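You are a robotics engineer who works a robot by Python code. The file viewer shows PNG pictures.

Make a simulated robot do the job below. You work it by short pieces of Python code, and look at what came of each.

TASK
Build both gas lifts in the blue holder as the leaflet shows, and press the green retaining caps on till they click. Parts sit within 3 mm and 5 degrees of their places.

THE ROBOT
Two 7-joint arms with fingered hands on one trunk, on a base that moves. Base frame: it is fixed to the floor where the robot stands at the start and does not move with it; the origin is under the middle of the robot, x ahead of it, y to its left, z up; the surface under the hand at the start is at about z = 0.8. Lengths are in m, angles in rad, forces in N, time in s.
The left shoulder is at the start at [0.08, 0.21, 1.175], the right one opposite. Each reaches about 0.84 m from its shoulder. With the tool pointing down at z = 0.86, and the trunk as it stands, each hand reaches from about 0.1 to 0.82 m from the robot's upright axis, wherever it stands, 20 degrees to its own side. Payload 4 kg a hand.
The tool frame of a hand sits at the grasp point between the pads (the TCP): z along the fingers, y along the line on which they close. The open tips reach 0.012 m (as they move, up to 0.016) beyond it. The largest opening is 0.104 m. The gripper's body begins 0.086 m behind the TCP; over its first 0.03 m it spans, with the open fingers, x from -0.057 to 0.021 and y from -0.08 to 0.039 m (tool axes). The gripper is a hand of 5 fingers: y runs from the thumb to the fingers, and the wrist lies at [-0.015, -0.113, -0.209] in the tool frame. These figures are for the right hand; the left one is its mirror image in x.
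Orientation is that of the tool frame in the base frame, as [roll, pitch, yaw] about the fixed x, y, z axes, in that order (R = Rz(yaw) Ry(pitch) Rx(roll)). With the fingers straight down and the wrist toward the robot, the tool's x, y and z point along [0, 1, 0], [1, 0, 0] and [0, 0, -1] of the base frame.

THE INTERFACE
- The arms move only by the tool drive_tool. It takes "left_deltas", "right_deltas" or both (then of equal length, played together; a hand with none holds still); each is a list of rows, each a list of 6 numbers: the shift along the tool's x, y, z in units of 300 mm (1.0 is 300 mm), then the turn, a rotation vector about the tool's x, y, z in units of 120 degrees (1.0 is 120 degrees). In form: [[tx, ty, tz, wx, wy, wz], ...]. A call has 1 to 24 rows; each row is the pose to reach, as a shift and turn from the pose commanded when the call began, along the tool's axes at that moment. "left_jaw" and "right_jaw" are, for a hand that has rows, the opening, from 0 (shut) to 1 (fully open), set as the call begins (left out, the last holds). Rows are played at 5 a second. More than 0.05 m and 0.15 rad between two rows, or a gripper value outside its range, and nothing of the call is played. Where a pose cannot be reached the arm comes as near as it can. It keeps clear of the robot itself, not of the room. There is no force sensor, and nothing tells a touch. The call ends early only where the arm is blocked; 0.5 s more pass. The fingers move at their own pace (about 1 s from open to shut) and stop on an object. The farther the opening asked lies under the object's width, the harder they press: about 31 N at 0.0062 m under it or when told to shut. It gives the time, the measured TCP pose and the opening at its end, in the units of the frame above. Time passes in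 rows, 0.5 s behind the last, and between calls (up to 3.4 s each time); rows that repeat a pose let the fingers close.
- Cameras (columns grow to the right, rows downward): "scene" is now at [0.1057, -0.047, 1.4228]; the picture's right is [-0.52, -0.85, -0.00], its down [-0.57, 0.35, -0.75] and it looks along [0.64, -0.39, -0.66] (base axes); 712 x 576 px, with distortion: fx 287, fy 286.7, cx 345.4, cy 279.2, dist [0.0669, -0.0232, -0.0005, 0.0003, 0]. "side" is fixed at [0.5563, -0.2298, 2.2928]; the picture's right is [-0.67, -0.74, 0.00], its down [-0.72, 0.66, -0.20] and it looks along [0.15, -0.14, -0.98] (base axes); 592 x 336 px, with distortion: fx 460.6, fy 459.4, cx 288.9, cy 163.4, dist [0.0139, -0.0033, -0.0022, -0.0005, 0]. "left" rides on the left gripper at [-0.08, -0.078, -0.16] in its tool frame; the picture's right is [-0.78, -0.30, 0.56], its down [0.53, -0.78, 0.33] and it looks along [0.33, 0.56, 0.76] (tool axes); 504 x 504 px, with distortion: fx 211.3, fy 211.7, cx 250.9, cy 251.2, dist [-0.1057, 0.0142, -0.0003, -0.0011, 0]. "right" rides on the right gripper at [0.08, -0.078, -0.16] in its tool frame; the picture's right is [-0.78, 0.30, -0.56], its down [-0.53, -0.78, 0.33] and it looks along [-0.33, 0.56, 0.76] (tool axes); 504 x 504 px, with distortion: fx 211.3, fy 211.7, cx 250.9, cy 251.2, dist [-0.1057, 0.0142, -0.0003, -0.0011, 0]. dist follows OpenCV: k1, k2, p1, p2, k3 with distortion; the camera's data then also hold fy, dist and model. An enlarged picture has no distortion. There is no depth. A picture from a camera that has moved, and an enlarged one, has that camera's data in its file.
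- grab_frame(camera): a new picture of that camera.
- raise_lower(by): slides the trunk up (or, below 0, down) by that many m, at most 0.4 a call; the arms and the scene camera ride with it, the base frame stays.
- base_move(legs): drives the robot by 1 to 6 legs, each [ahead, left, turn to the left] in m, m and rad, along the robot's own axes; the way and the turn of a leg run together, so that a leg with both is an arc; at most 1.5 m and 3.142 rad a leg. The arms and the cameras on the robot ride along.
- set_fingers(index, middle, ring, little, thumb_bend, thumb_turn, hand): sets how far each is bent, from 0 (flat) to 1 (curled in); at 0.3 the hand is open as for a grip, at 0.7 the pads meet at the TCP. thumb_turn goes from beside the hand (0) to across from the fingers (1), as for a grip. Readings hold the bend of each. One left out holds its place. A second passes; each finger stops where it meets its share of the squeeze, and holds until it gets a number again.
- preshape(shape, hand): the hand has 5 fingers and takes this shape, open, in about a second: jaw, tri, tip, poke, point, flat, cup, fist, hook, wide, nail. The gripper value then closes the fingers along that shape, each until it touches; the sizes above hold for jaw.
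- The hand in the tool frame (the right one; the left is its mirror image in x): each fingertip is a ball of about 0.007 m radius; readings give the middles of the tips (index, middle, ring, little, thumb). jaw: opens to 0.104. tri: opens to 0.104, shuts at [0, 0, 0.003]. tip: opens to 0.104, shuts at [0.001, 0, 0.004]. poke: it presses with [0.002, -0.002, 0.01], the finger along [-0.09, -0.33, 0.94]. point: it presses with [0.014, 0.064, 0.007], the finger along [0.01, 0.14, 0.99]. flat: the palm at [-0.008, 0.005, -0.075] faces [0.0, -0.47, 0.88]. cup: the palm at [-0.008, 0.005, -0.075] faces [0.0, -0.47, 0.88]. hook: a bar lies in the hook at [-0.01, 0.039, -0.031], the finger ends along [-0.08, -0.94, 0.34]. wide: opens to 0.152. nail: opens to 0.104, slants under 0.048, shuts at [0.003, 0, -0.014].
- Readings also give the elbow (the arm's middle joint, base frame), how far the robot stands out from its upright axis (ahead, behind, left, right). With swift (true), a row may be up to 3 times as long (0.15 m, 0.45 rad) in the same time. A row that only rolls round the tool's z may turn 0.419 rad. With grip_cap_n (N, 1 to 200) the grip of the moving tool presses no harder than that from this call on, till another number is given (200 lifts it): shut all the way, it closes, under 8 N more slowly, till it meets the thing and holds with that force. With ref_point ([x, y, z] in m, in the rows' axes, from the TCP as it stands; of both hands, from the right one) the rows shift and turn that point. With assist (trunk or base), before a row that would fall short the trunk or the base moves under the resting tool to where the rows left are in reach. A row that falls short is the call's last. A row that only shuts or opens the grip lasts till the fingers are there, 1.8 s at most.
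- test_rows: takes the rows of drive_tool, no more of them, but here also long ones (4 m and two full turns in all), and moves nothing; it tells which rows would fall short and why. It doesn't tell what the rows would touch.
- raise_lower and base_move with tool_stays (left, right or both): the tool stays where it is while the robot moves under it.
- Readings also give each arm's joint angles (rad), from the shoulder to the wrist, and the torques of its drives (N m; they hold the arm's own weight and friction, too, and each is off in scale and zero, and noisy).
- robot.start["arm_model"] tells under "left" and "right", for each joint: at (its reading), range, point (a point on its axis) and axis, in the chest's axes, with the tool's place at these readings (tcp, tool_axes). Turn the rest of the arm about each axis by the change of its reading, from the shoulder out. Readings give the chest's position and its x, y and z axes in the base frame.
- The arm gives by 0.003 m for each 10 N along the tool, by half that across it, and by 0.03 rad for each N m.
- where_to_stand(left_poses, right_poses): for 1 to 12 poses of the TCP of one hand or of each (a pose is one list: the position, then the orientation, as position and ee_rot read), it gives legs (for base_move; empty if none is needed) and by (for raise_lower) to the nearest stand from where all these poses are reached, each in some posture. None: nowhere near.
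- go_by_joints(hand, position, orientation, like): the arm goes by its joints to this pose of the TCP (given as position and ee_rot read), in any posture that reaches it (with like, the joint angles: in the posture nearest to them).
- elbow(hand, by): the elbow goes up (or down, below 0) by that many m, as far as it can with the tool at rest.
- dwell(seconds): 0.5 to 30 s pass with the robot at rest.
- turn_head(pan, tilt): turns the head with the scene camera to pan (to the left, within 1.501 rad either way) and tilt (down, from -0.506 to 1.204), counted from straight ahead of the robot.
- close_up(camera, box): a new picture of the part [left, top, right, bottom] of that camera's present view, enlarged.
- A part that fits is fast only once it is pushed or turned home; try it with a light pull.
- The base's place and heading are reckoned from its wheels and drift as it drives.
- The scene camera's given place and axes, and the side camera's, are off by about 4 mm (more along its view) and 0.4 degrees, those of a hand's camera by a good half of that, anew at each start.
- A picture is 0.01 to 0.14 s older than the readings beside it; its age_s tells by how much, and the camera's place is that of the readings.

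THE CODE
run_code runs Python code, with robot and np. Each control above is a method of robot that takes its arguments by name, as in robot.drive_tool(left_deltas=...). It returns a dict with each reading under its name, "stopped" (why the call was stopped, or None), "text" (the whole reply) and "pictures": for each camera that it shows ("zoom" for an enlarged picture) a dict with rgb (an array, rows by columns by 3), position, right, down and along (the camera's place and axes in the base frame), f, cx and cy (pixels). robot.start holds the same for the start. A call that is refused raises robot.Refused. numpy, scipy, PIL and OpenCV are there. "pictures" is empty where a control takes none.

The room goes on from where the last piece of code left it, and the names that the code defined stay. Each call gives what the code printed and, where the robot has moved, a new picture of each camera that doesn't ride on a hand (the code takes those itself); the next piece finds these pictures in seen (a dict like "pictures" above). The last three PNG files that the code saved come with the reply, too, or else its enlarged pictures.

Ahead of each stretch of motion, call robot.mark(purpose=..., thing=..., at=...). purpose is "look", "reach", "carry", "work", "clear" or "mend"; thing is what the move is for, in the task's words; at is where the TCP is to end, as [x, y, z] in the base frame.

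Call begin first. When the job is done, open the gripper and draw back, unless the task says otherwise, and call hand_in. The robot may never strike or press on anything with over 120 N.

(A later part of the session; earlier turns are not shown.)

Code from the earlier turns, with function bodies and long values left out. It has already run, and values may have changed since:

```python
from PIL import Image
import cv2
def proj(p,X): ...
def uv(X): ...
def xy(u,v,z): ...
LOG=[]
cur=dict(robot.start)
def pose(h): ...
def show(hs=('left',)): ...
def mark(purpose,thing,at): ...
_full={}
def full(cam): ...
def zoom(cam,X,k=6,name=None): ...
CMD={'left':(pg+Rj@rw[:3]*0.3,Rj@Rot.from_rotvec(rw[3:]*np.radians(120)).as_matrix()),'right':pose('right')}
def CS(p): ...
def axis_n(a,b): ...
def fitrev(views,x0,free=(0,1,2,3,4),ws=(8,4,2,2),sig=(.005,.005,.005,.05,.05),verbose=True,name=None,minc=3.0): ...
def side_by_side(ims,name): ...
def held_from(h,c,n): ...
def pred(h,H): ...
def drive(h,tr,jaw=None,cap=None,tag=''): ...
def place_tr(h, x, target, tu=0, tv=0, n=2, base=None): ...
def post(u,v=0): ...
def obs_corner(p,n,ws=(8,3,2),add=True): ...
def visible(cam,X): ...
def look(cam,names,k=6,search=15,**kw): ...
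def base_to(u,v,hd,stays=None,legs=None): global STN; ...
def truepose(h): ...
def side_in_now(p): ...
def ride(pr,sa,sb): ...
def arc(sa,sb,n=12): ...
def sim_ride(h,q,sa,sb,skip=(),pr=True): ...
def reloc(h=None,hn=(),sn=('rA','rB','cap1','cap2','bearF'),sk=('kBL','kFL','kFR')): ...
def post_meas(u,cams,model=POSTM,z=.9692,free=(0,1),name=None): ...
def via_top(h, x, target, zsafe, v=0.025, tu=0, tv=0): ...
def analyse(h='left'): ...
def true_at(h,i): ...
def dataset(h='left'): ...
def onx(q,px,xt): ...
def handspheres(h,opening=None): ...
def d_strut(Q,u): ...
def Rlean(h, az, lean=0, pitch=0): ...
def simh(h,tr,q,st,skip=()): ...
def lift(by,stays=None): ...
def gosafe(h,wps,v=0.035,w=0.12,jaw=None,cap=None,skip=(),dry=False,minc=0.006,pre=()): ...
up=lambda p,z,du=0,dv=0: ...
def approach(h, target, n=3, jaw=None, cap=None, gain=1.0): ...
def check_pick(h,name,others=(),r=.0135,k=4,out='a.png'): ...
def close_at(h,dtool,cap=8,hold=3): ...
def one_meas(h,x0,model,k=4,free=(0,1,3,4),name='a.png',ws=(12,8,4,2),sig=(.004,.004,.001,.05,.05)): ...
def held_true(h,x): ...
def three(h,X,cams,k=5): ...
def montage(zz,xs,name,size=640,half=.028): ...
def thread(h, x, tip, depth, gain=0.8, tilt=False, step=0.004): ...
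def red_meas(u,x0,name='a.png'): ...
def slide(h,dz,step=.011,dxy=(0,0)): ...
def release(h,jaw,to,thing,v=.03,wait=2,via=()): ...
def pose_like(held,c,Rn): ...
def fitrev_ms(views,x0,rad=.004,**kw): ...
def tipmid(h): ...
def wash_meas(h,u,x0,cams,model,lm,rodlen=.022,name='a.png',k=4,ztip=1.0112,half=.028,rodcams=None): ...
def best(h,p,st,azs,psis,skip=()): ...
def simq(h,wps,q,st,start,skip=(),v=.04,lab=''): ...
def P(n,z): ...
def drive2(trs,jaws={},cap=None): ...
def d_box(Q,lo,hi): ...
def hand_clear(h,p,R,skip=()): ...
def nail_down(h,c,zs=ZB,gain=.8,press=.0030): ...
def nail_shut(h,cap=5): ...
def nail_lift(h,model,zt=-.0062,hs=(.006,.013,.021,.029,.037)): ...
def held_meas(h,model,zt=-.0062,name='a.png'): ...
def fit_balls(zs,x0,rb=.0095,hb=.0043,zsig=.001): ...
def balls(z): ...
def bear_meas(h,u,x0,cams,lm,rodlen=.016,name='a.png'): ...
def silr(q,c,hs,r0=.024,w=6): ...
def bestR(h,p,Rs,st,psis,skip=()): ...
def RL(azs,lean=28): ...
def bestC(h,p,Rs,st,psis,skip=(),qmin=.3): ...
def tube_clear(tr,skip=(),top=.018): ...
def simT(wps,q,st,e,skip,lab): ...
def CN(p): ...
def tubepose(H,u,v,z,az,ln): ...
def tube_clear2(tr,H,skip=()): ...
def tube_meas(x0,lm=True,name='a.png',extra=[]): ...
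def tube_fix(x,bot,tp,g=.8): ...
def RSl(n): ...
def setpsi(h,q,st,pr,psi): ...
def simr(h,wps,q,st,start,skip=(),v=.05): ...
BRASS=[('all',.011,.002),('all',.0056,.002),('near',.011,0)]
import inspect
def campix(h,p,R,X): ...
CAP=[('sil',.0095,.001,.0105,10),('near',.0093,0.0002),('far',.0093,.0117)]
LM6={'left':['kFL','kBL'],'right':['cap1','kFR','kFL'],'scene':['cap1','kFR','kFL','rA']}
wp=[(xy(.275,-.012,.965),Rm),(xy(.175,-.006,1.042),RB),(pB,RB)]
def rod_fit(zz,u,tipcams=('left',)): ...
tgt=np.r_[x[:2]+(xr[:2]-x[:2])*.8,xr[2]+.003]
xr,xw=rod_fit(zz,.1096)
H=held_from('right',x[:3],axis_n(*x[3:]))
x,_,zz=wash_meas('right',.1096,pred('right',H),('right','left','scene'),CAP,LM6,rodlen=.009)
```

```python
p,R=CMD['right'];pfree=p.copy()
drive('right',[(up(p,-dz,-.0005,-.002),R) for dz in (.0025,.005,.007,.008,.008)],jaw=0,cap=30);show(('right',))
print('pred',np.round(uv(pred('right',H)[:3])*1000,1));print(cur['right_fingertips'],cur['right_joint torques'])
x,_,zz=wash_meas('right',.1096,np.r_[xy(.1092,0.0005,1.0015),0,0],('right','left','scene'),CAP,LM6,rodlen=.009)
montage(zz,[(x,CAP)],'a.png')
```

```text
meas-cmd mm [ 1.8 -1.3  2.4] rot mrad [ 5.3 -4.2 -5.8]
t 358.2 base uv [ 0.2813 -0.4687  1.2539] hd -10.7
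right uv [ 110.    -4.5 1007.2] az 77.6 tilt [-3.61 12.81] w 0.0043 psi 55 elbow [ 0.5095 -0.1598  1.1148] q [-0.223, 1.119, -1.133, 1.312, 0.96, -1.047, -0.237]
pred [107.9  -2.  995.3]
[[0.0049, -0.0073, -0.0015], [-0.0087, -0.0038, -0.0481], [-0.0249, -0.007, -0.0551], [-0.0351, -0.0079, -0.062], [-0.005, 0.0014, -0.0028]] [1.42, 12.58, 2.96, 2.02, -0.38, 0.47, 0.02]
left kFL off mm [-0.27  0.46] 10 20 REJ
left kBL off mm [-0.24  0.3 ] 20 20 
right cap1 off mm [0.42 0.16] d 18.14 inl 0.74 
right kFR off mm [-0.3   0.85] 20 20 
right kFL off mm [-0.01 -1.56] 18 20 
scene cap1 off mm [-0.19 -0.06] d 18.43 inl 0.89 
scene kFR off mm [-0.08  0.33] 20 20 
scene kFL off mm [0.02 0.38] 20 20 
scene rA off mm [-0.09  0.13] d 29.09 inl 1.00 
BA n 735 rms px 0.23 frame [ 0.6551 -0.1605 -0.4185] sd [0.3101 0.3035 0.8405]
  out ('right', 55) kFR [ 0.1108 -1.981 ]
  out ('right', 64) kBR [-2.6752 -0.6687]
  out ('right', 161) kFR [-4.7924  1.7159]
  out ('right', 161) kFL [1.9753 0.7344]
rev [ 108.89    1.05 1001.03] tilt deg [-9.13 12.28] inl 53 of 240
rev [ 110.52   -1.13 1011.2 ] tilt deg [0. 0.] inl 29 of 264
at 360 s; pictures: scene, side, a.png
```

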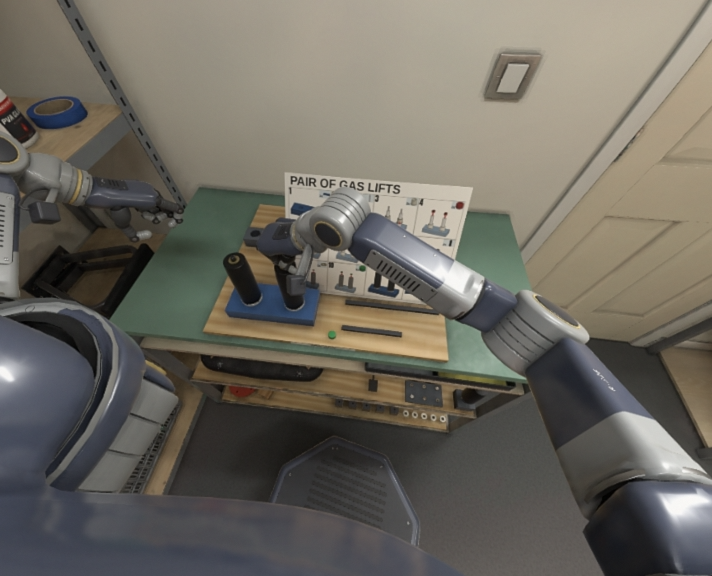

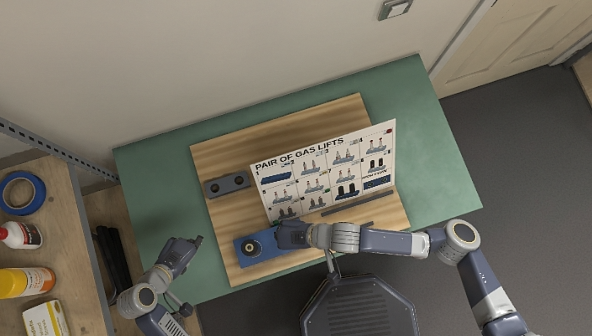

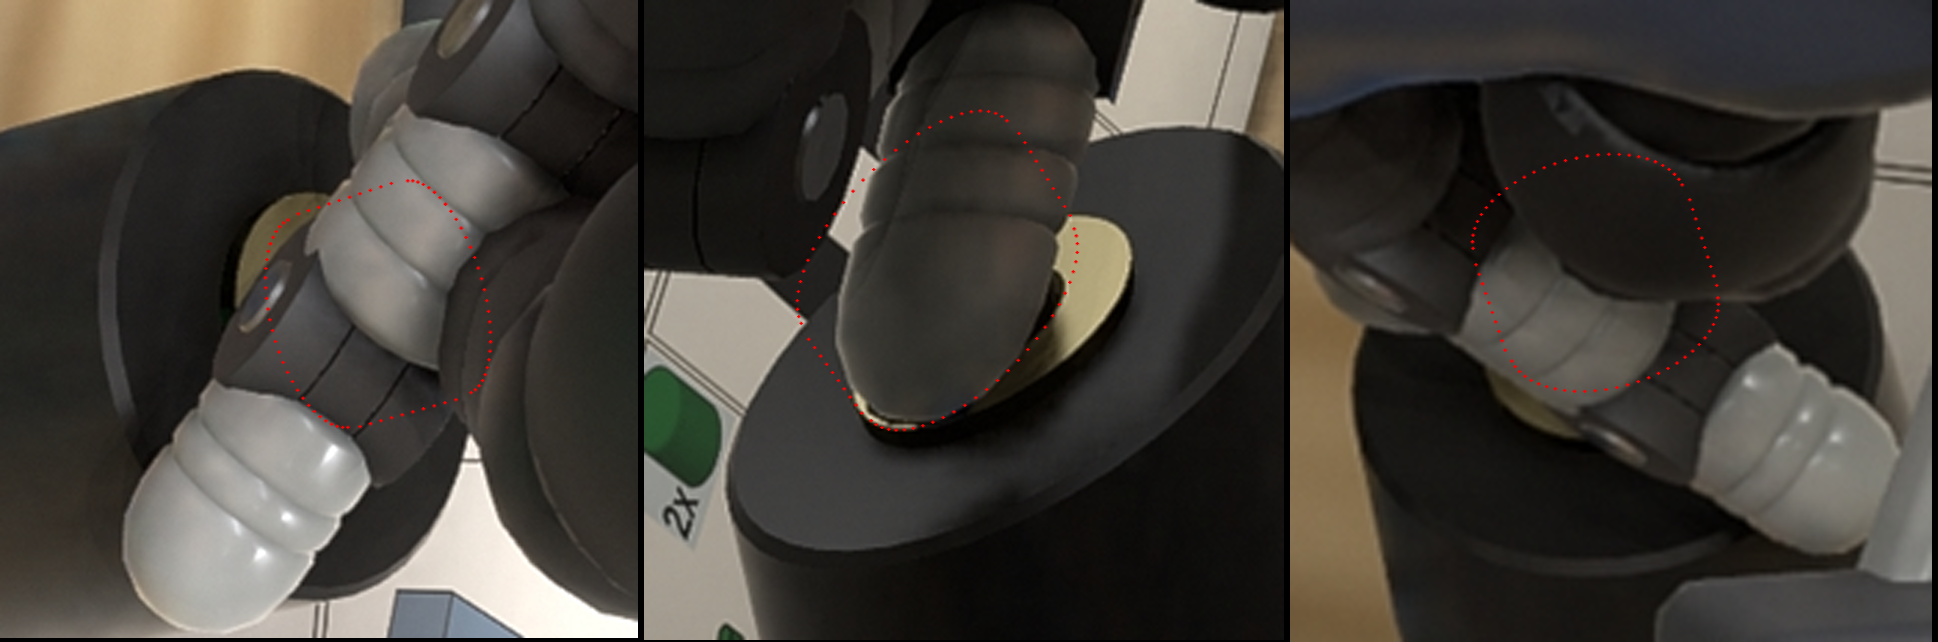

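```python
ims=[]
for c in ('right','left'):
    p_=full(c);ims.append(cv2.resize(p_['rgb'],None,fx=1.9,fy=1.9,interpolation=cv2.INTER_CUBIC))
side_by_side(ims,'a.png')
p_=full('scene');Image.fromarray(cv2.resize(p_['rgb'],None,fx=2.4,fy=2.4,interpolation=cv2.INTER_CUBIC)).save('b.png')
p_=full('side');Image.fromarray(cv2.resize(p_['rgb'],None,fx=3,fy=3,interpolation=cv2.INTER_CUBIC)).save('c.png')
print(LOG[-1]['text'][:600] if isinstance(LOG[-1],dict) and 'text' in LOG[-1] else type(LOG[-1]))
```

```text
<class 'tuple'>
at 360 s; pictures: a.png, b.png, c.png
```

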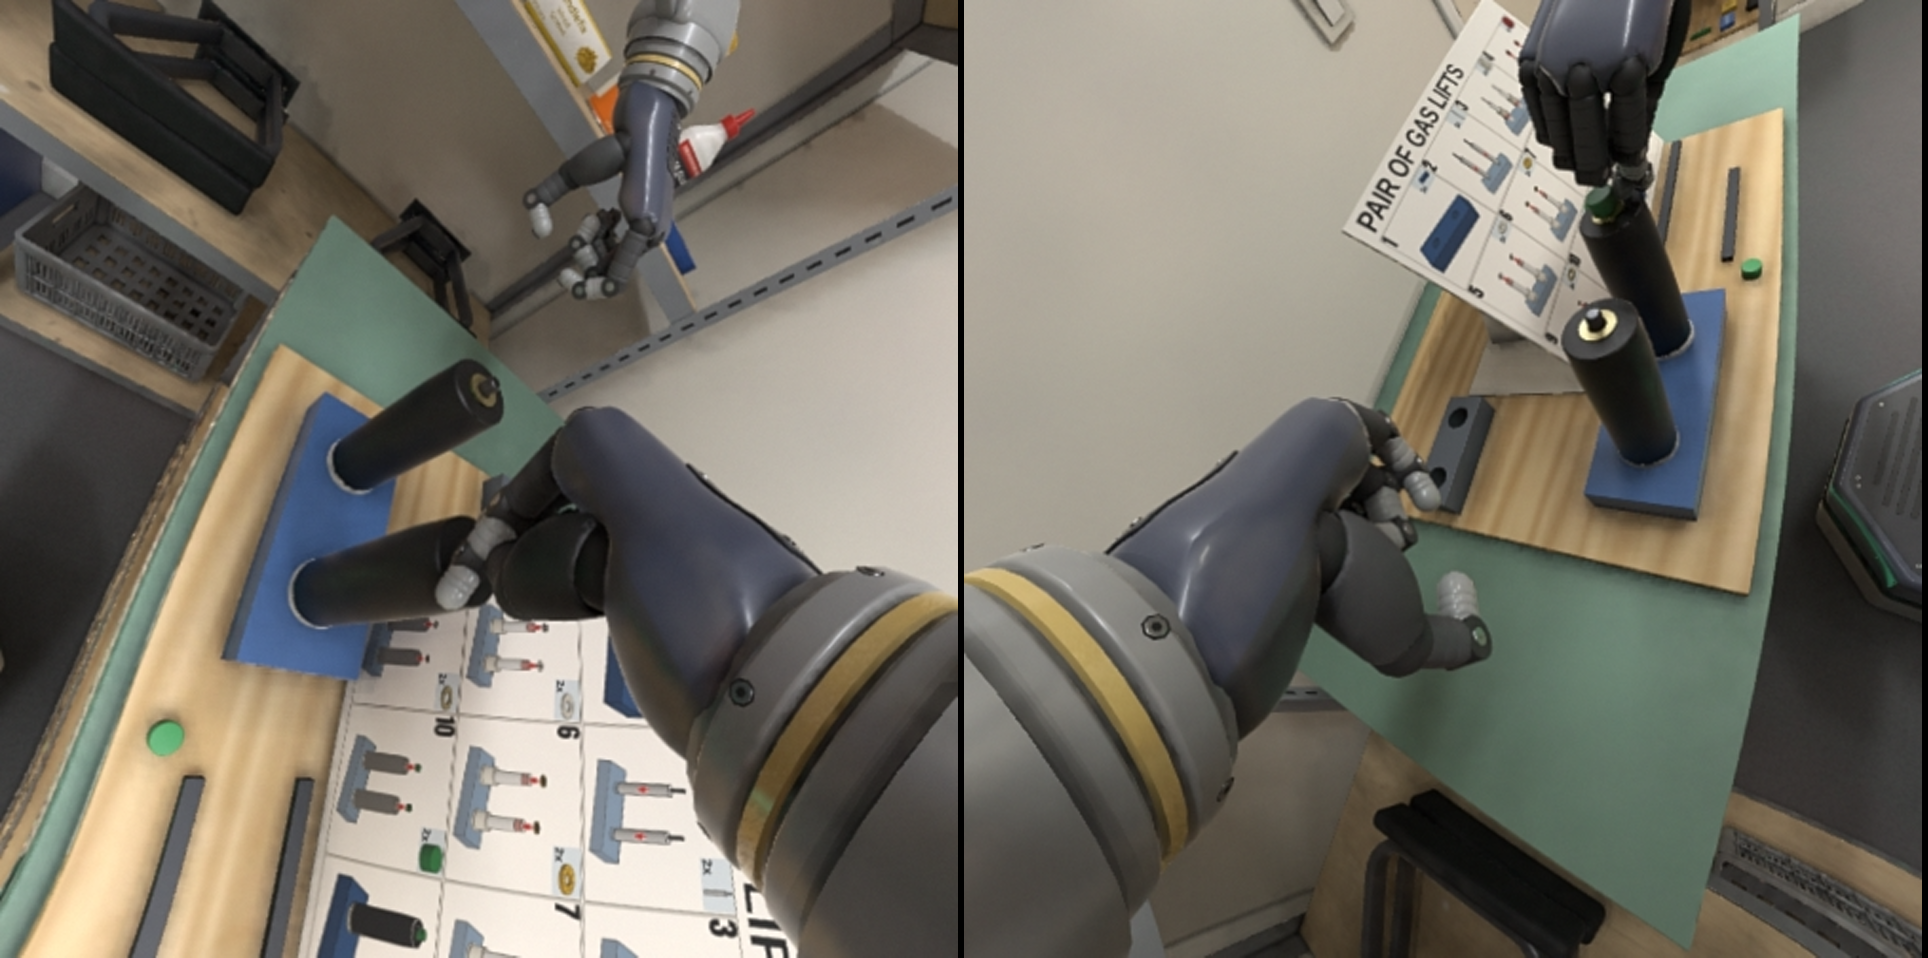

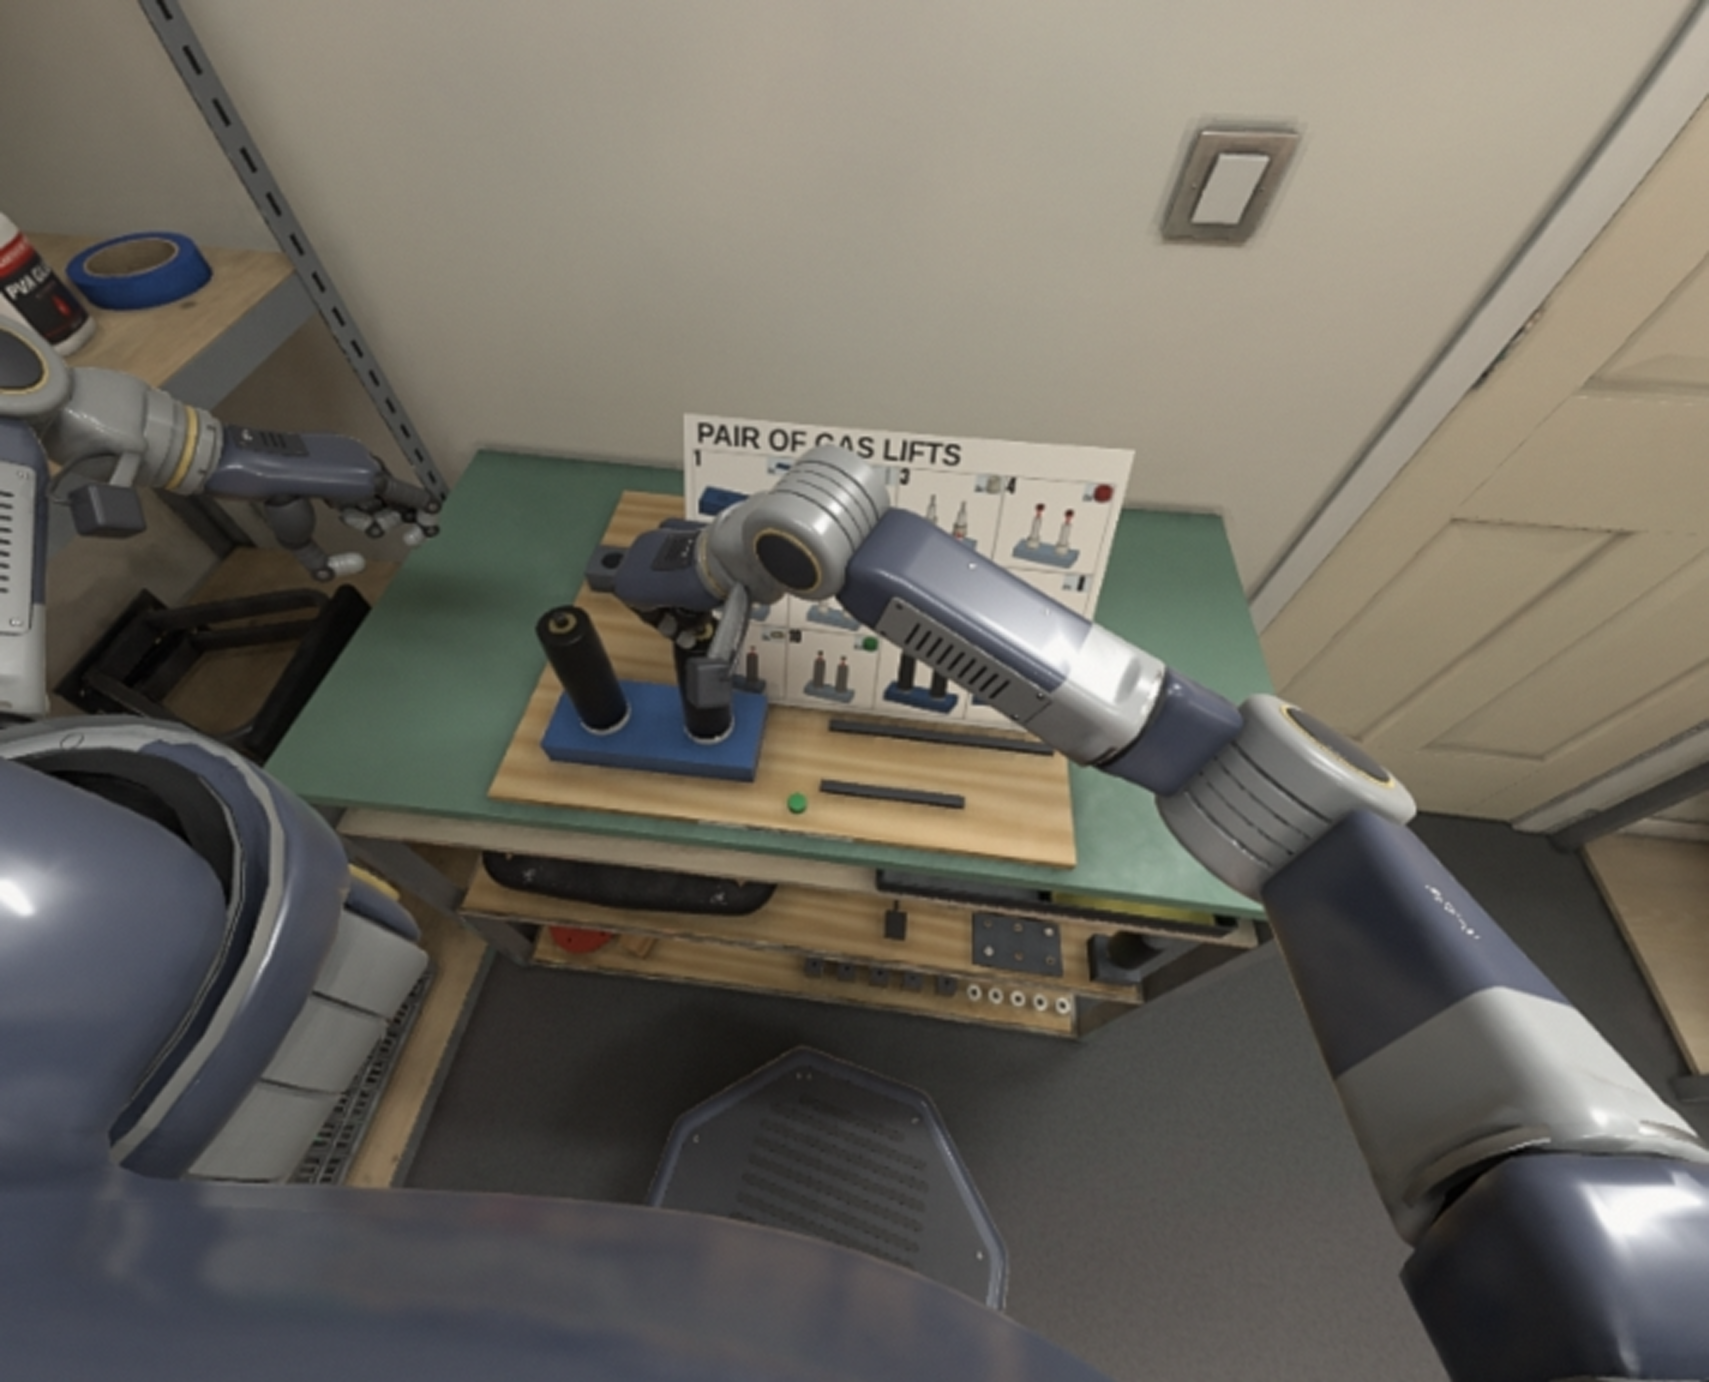

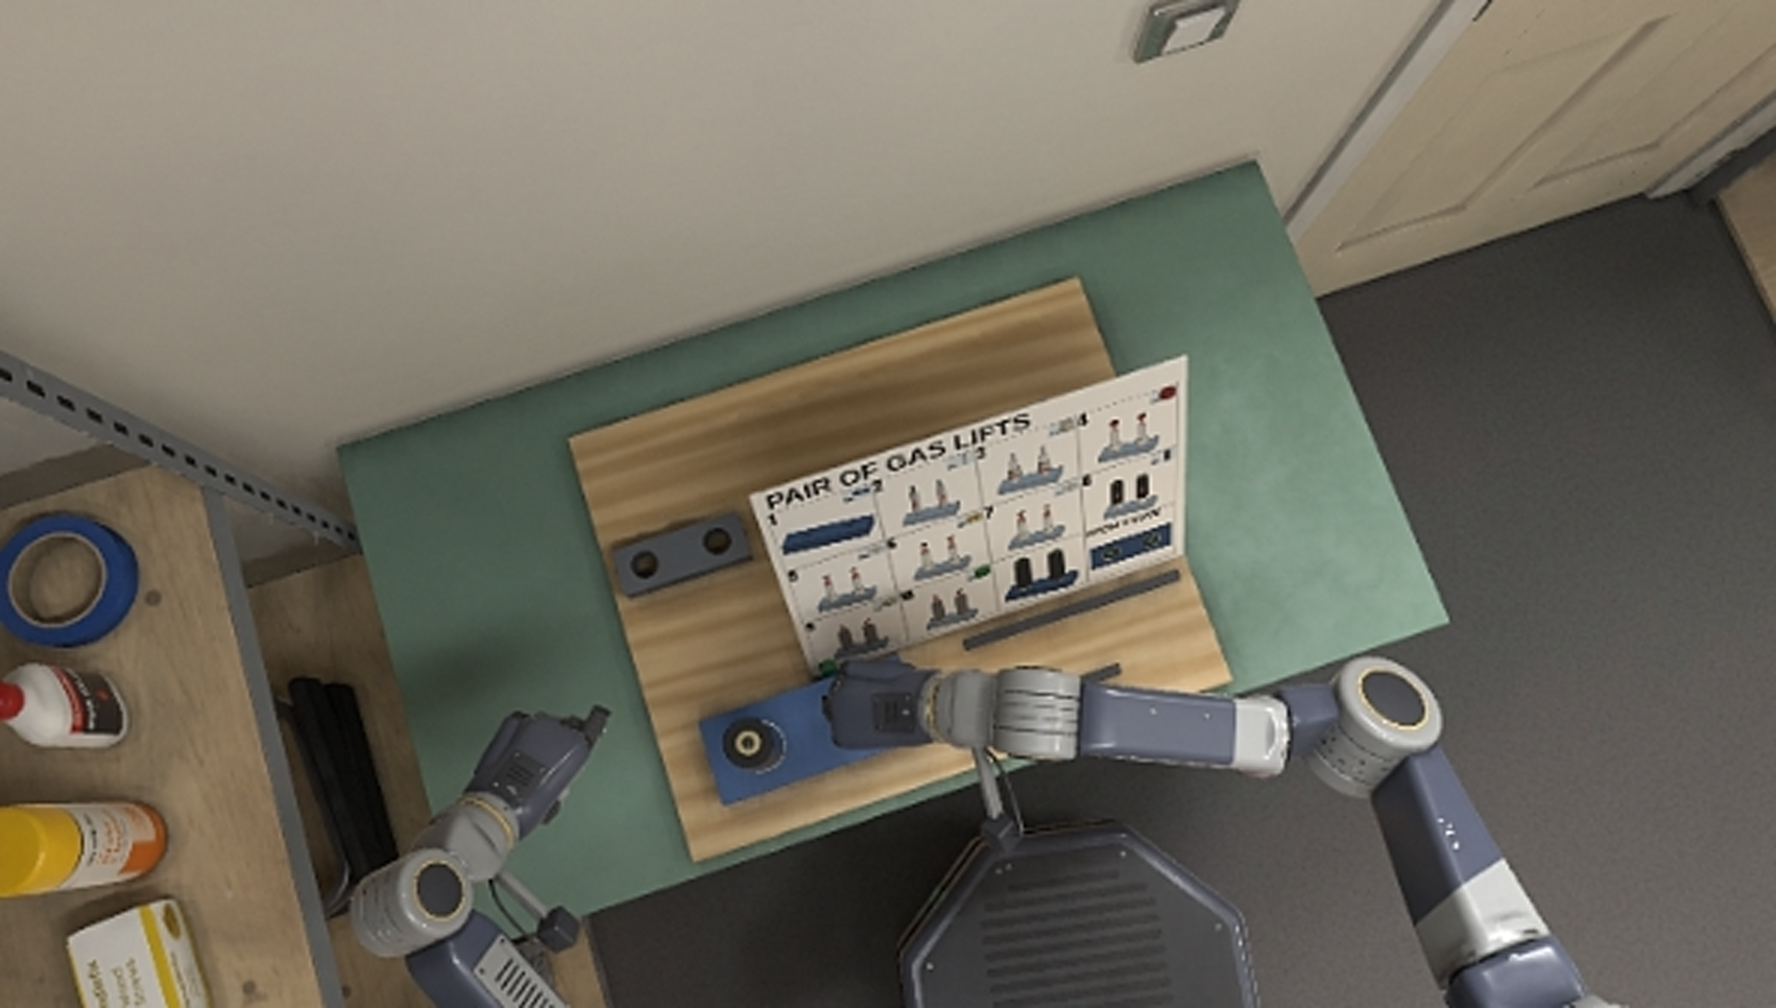

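```python
ims=[];pp={}
for c in ('left','side','right','scene'):
    r_=robot.grab_frame(camera=c);pp[c]=r_['pictures'][c];print(c,r_.get('clock'),pp[c].get('age_s'),r_.get('right_fingertips'),r_.get('right_grip_width'))
side_by_side([cv2.resize(pp[c]['rgb'],None,fx=1.9,fy=1.9,interpolation=cv2.INTER_CUBIC) for c in ('right','left')],'a.png')
Image.fromarray(cv2.resize(pp['scene']['rgb'],None,fx=2,fy=2,interpolation=cv2.INTER_CUBIC)).save('b.png')
Image.fromarray(cv2.resize(pp['side']['rgb'],None,fx=3,fy=3,interpolation=cv2.INTER_CUBIC)).save('c.png')
print(r_['text'][:300])
```

```text
left None 0.028 None None
side None 0.113 None None
right None 0.038 None None
scene None 0.024 None None
taken
at 360 s; pictures: a.png, b.png, c.png
```

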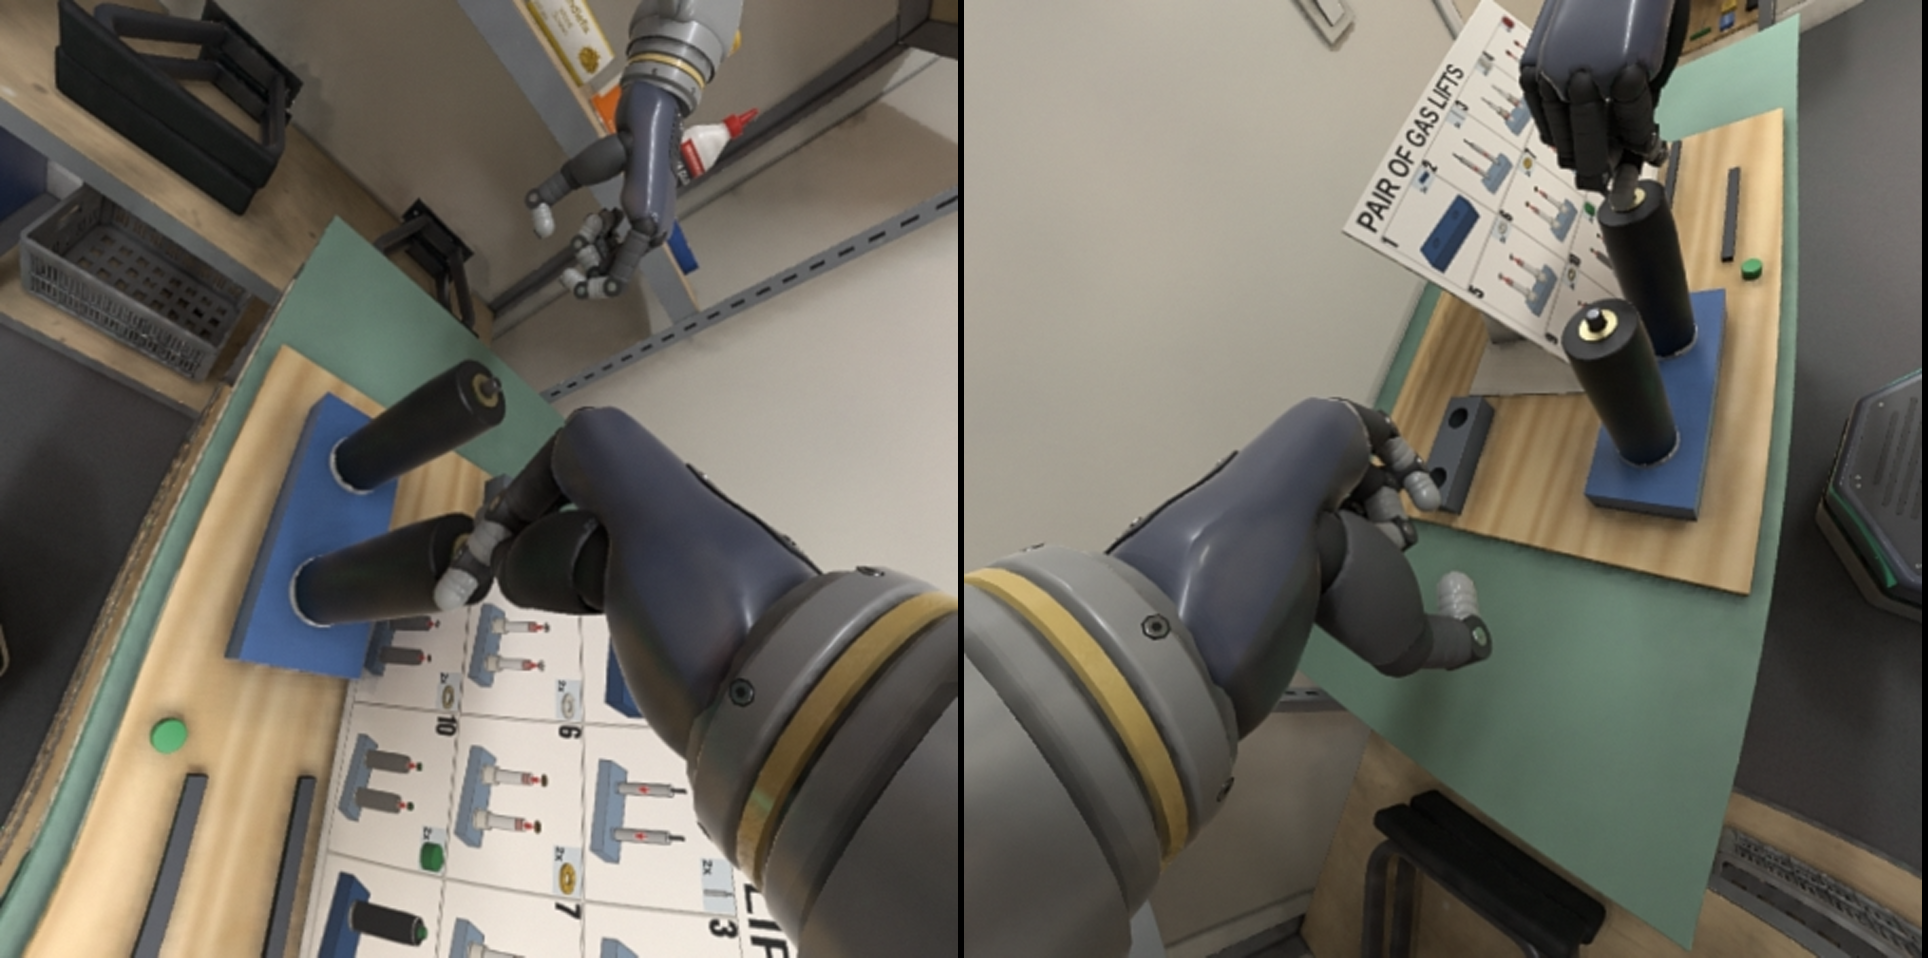

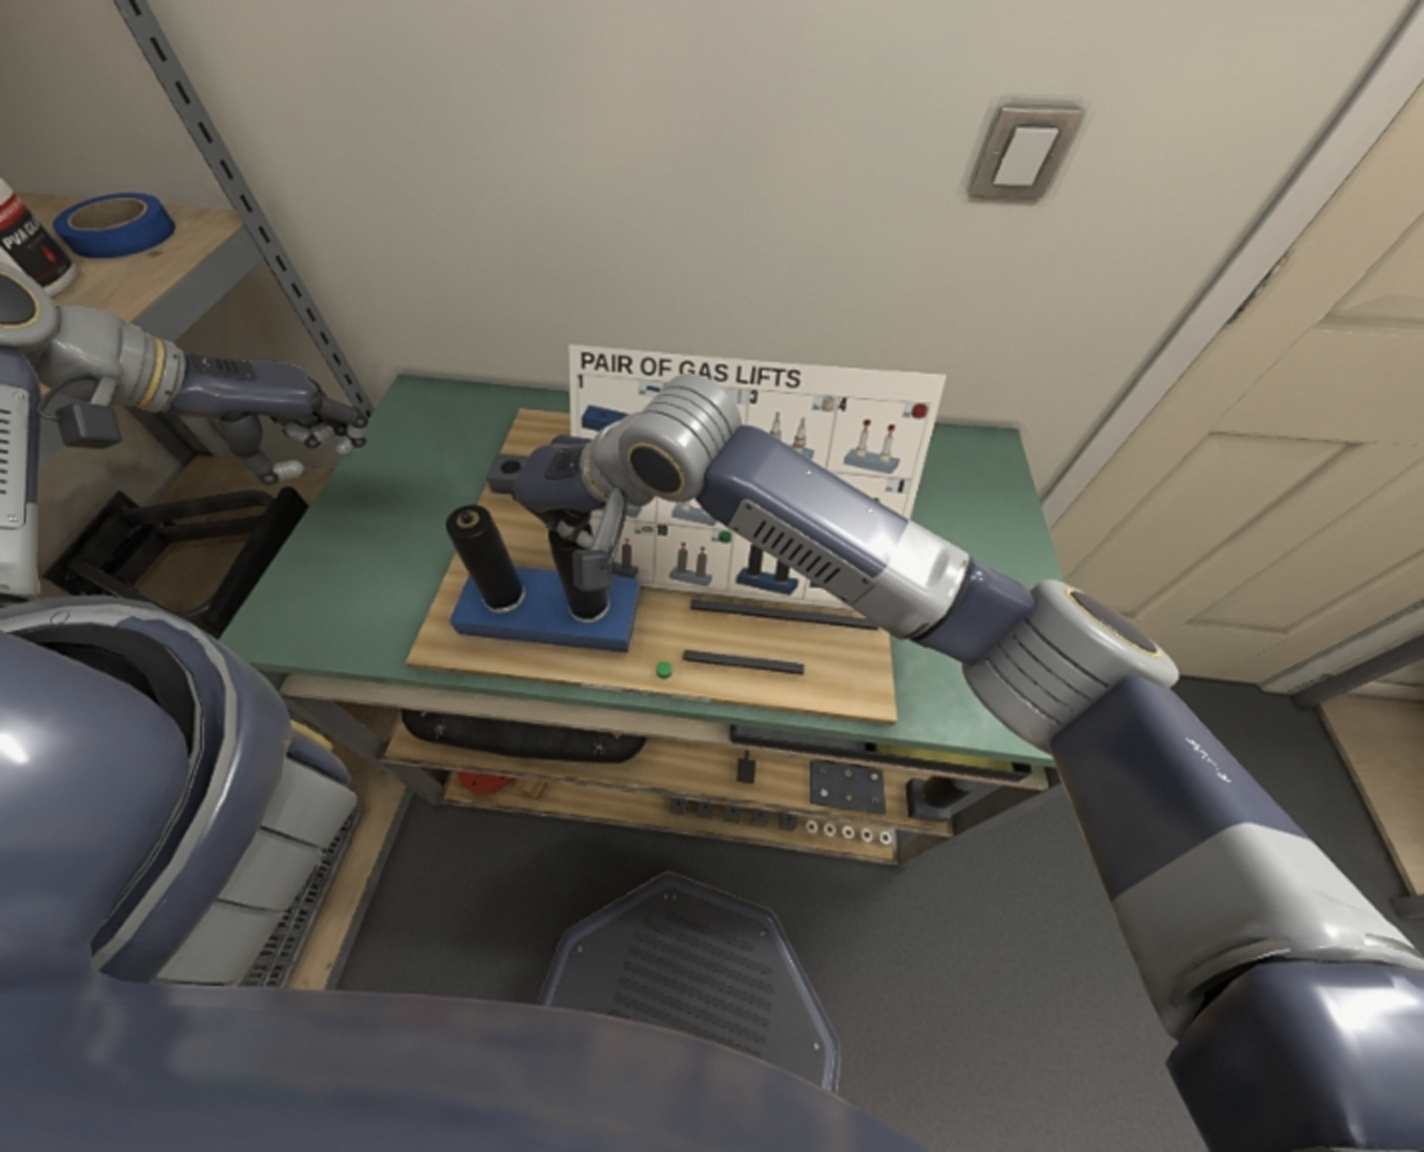

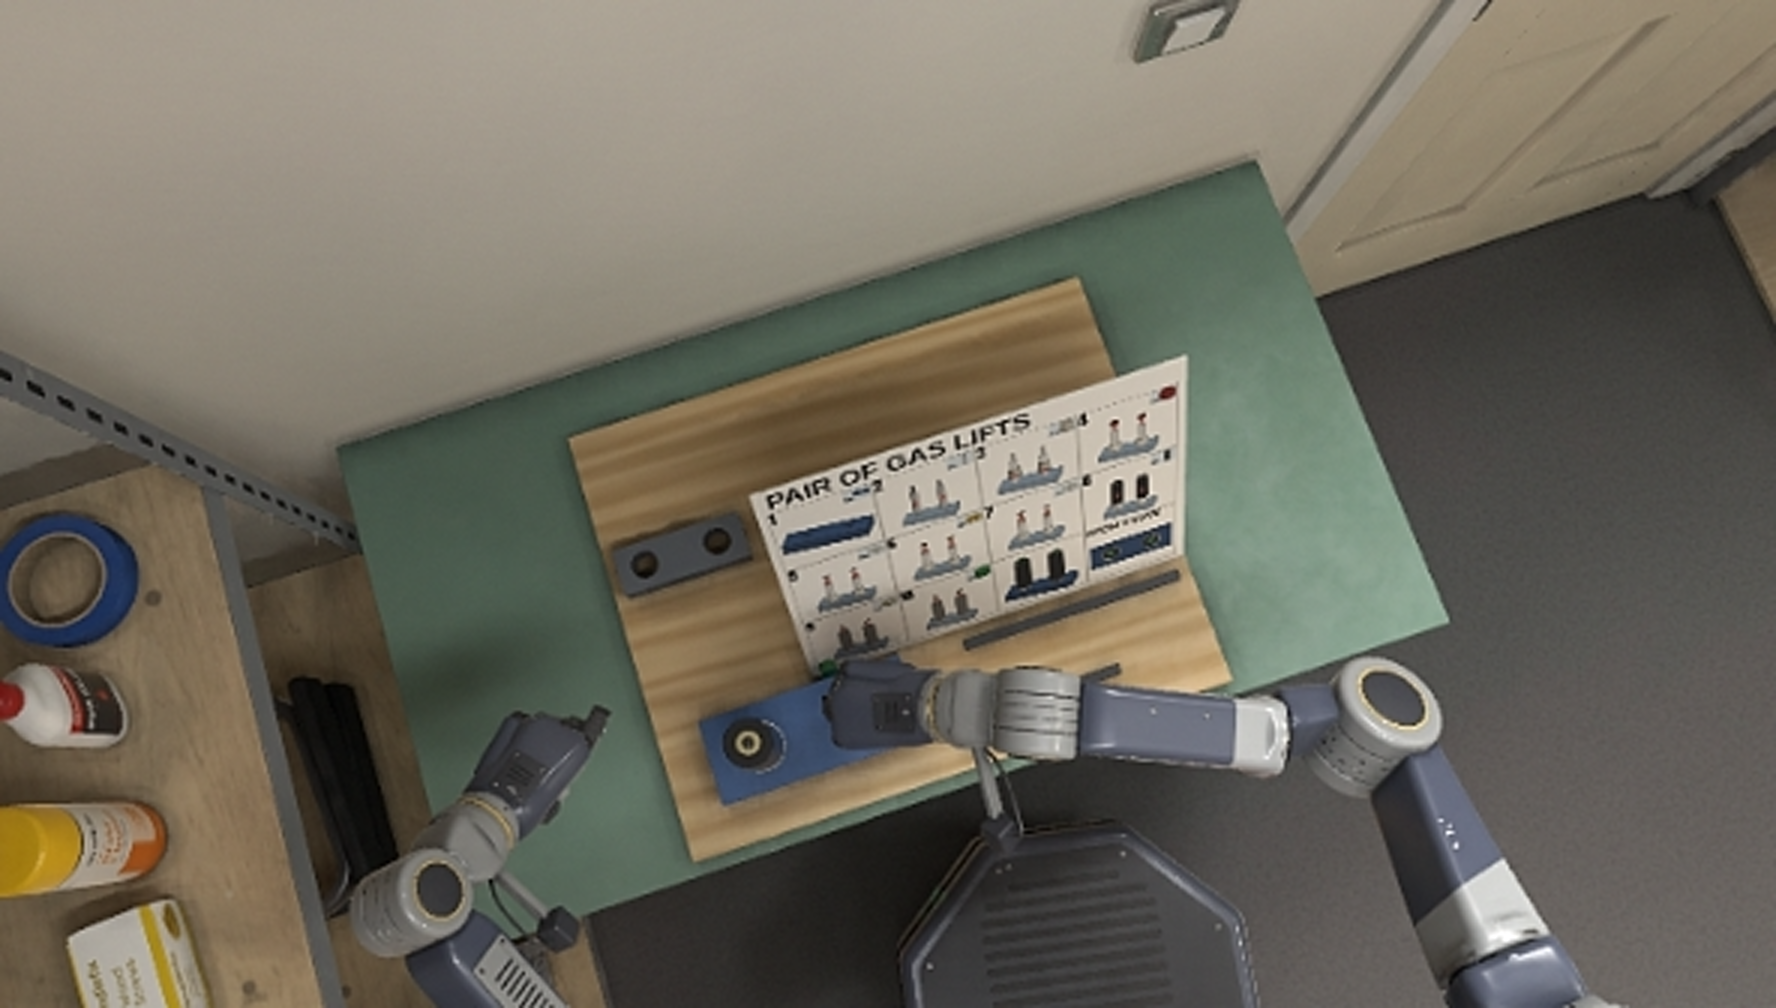

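```python
_full.clear()
z=robot.close_up(camera='side',box=[240,195,339,251])['pictures']['zoom'];Image.fromarray(cv2.resize(z['rgb'],None,fx=2.5,fy=2.5,interpolation=cv2.INTER_CUBIC)).save('a.png')
zs=[zoom(c,xy(.08,.05,.83),5) for c in ('scene','left','right')];side_by_side([q['rgb'] for q in zs],'b.png')
zs=[zoom(c,xy(.11,0,1.01),4) for c in ('scene','left','right')];side_by_side([q['rgb'] for q in zs],'c.png')
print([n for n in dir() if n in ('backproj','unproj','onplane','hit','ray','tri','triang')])
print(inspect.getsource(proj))
```

```text
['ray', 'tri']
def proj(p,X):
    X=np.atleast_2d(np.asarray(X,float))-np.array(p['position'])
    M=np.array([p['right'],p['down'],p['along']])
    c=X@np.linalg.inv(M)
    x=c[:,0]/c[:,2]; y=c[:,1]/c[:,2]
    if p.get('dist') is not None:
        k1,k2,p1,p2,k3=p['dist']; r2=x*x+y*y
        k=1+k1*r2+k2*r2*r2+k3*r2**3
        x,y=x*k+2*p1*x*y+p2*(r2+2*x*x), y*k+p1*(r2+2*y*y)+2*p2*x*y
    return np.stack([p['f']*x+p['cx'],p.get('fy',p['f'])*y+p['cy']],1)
at 360 s; pictures: a.png, b.png, c.png
```

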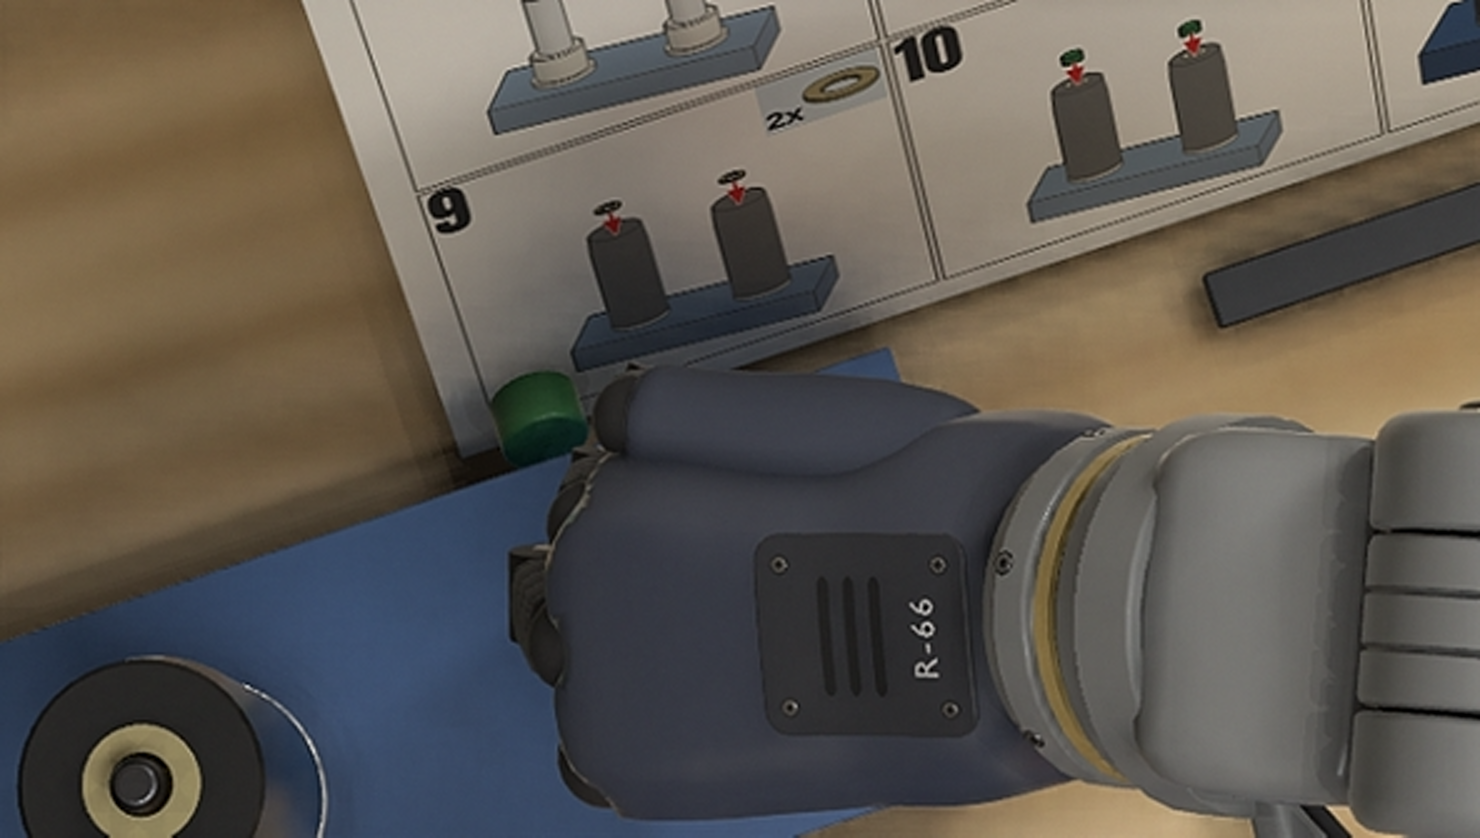

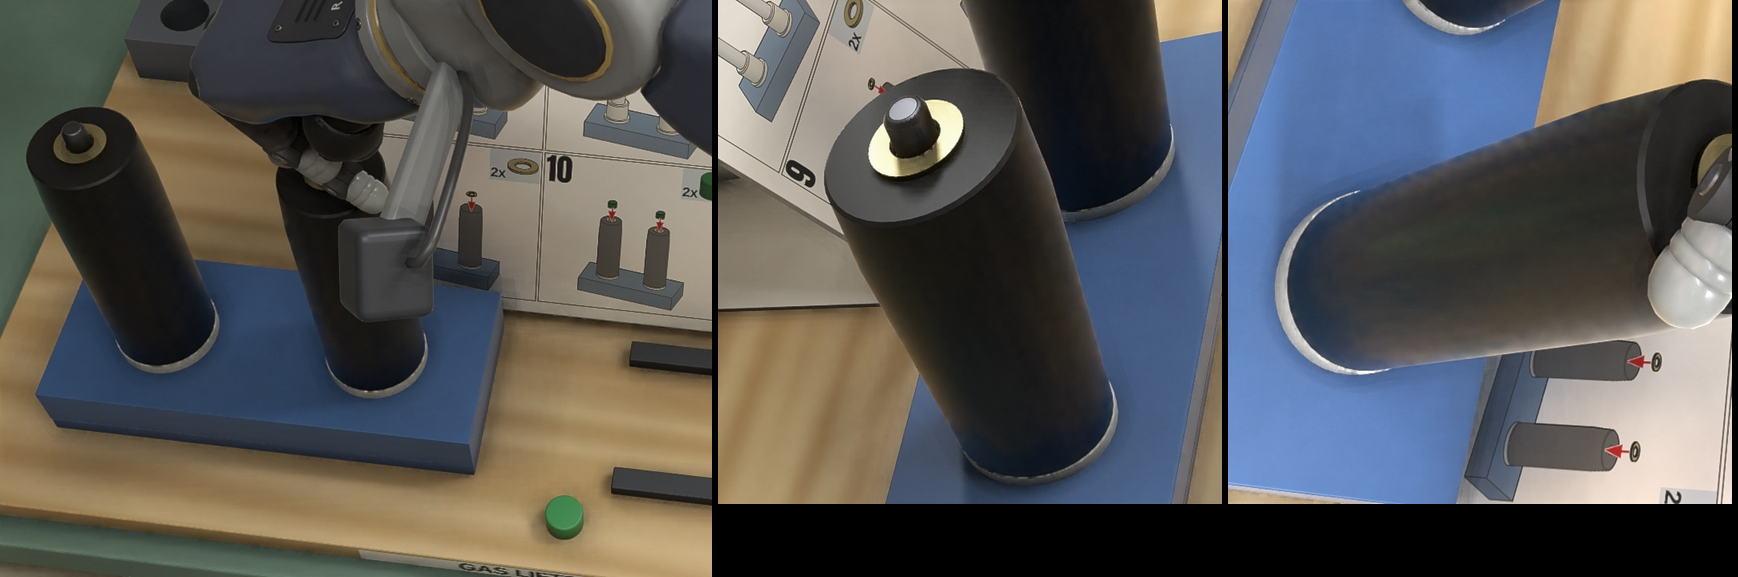

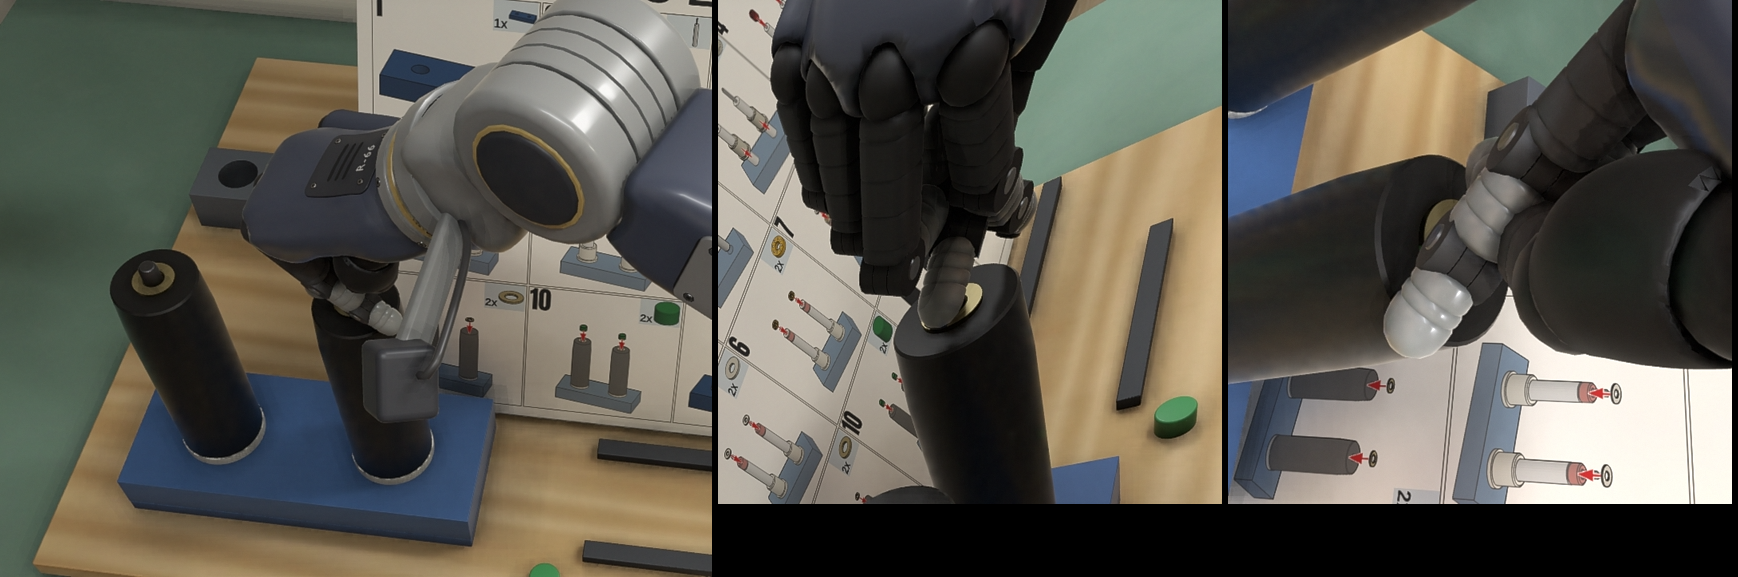

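```python
p,R=CMD['right']
mark('mend','first green retaining cap',up(p,.012))
drive('right',[(up(p,dz),R) for dz in (.002,.005,.009,.013)],cap=2);show(('right',));print(cur['right_fingertips'],cur['right_bend'])
zs=[zoom(c,xy(.11,0,1.01),4) for c in ('scene','left','right')];side_by_side([q['rgb'] for q in zs],'c.png')
```

```text
meas-cmd mm [ 2.7 -0.3 -0.2] rot mrad [ 3.3  6.2 -3.5]
t 361.0 base uv [ 0.2812 -0.4687  1.2526] hd -10.7
right uv [ 110.9   -3.6 1017.6] az 77.7 tilt [-3.31 12.32] w 0.0003 psi 55 elbow [ 0.5097 -0.1573  1.1231] q [-0.229, 1.141, -1.119, 1.311, 0.979, -1.077, -0.236]
[[0.0059, -0.0184, -0.006], [-0.0087, -0.0025, -0.051], [-0.0255, -0.0063, -0.0576], [-0.0364, -0.0076, -0.0623], [-0.0053, 0.0089, -0.0032]] [0.78, 0.95, 0.96, 0.97, 0.74, 1.0]
at 361 s; pictures: scene, side, c.png
```

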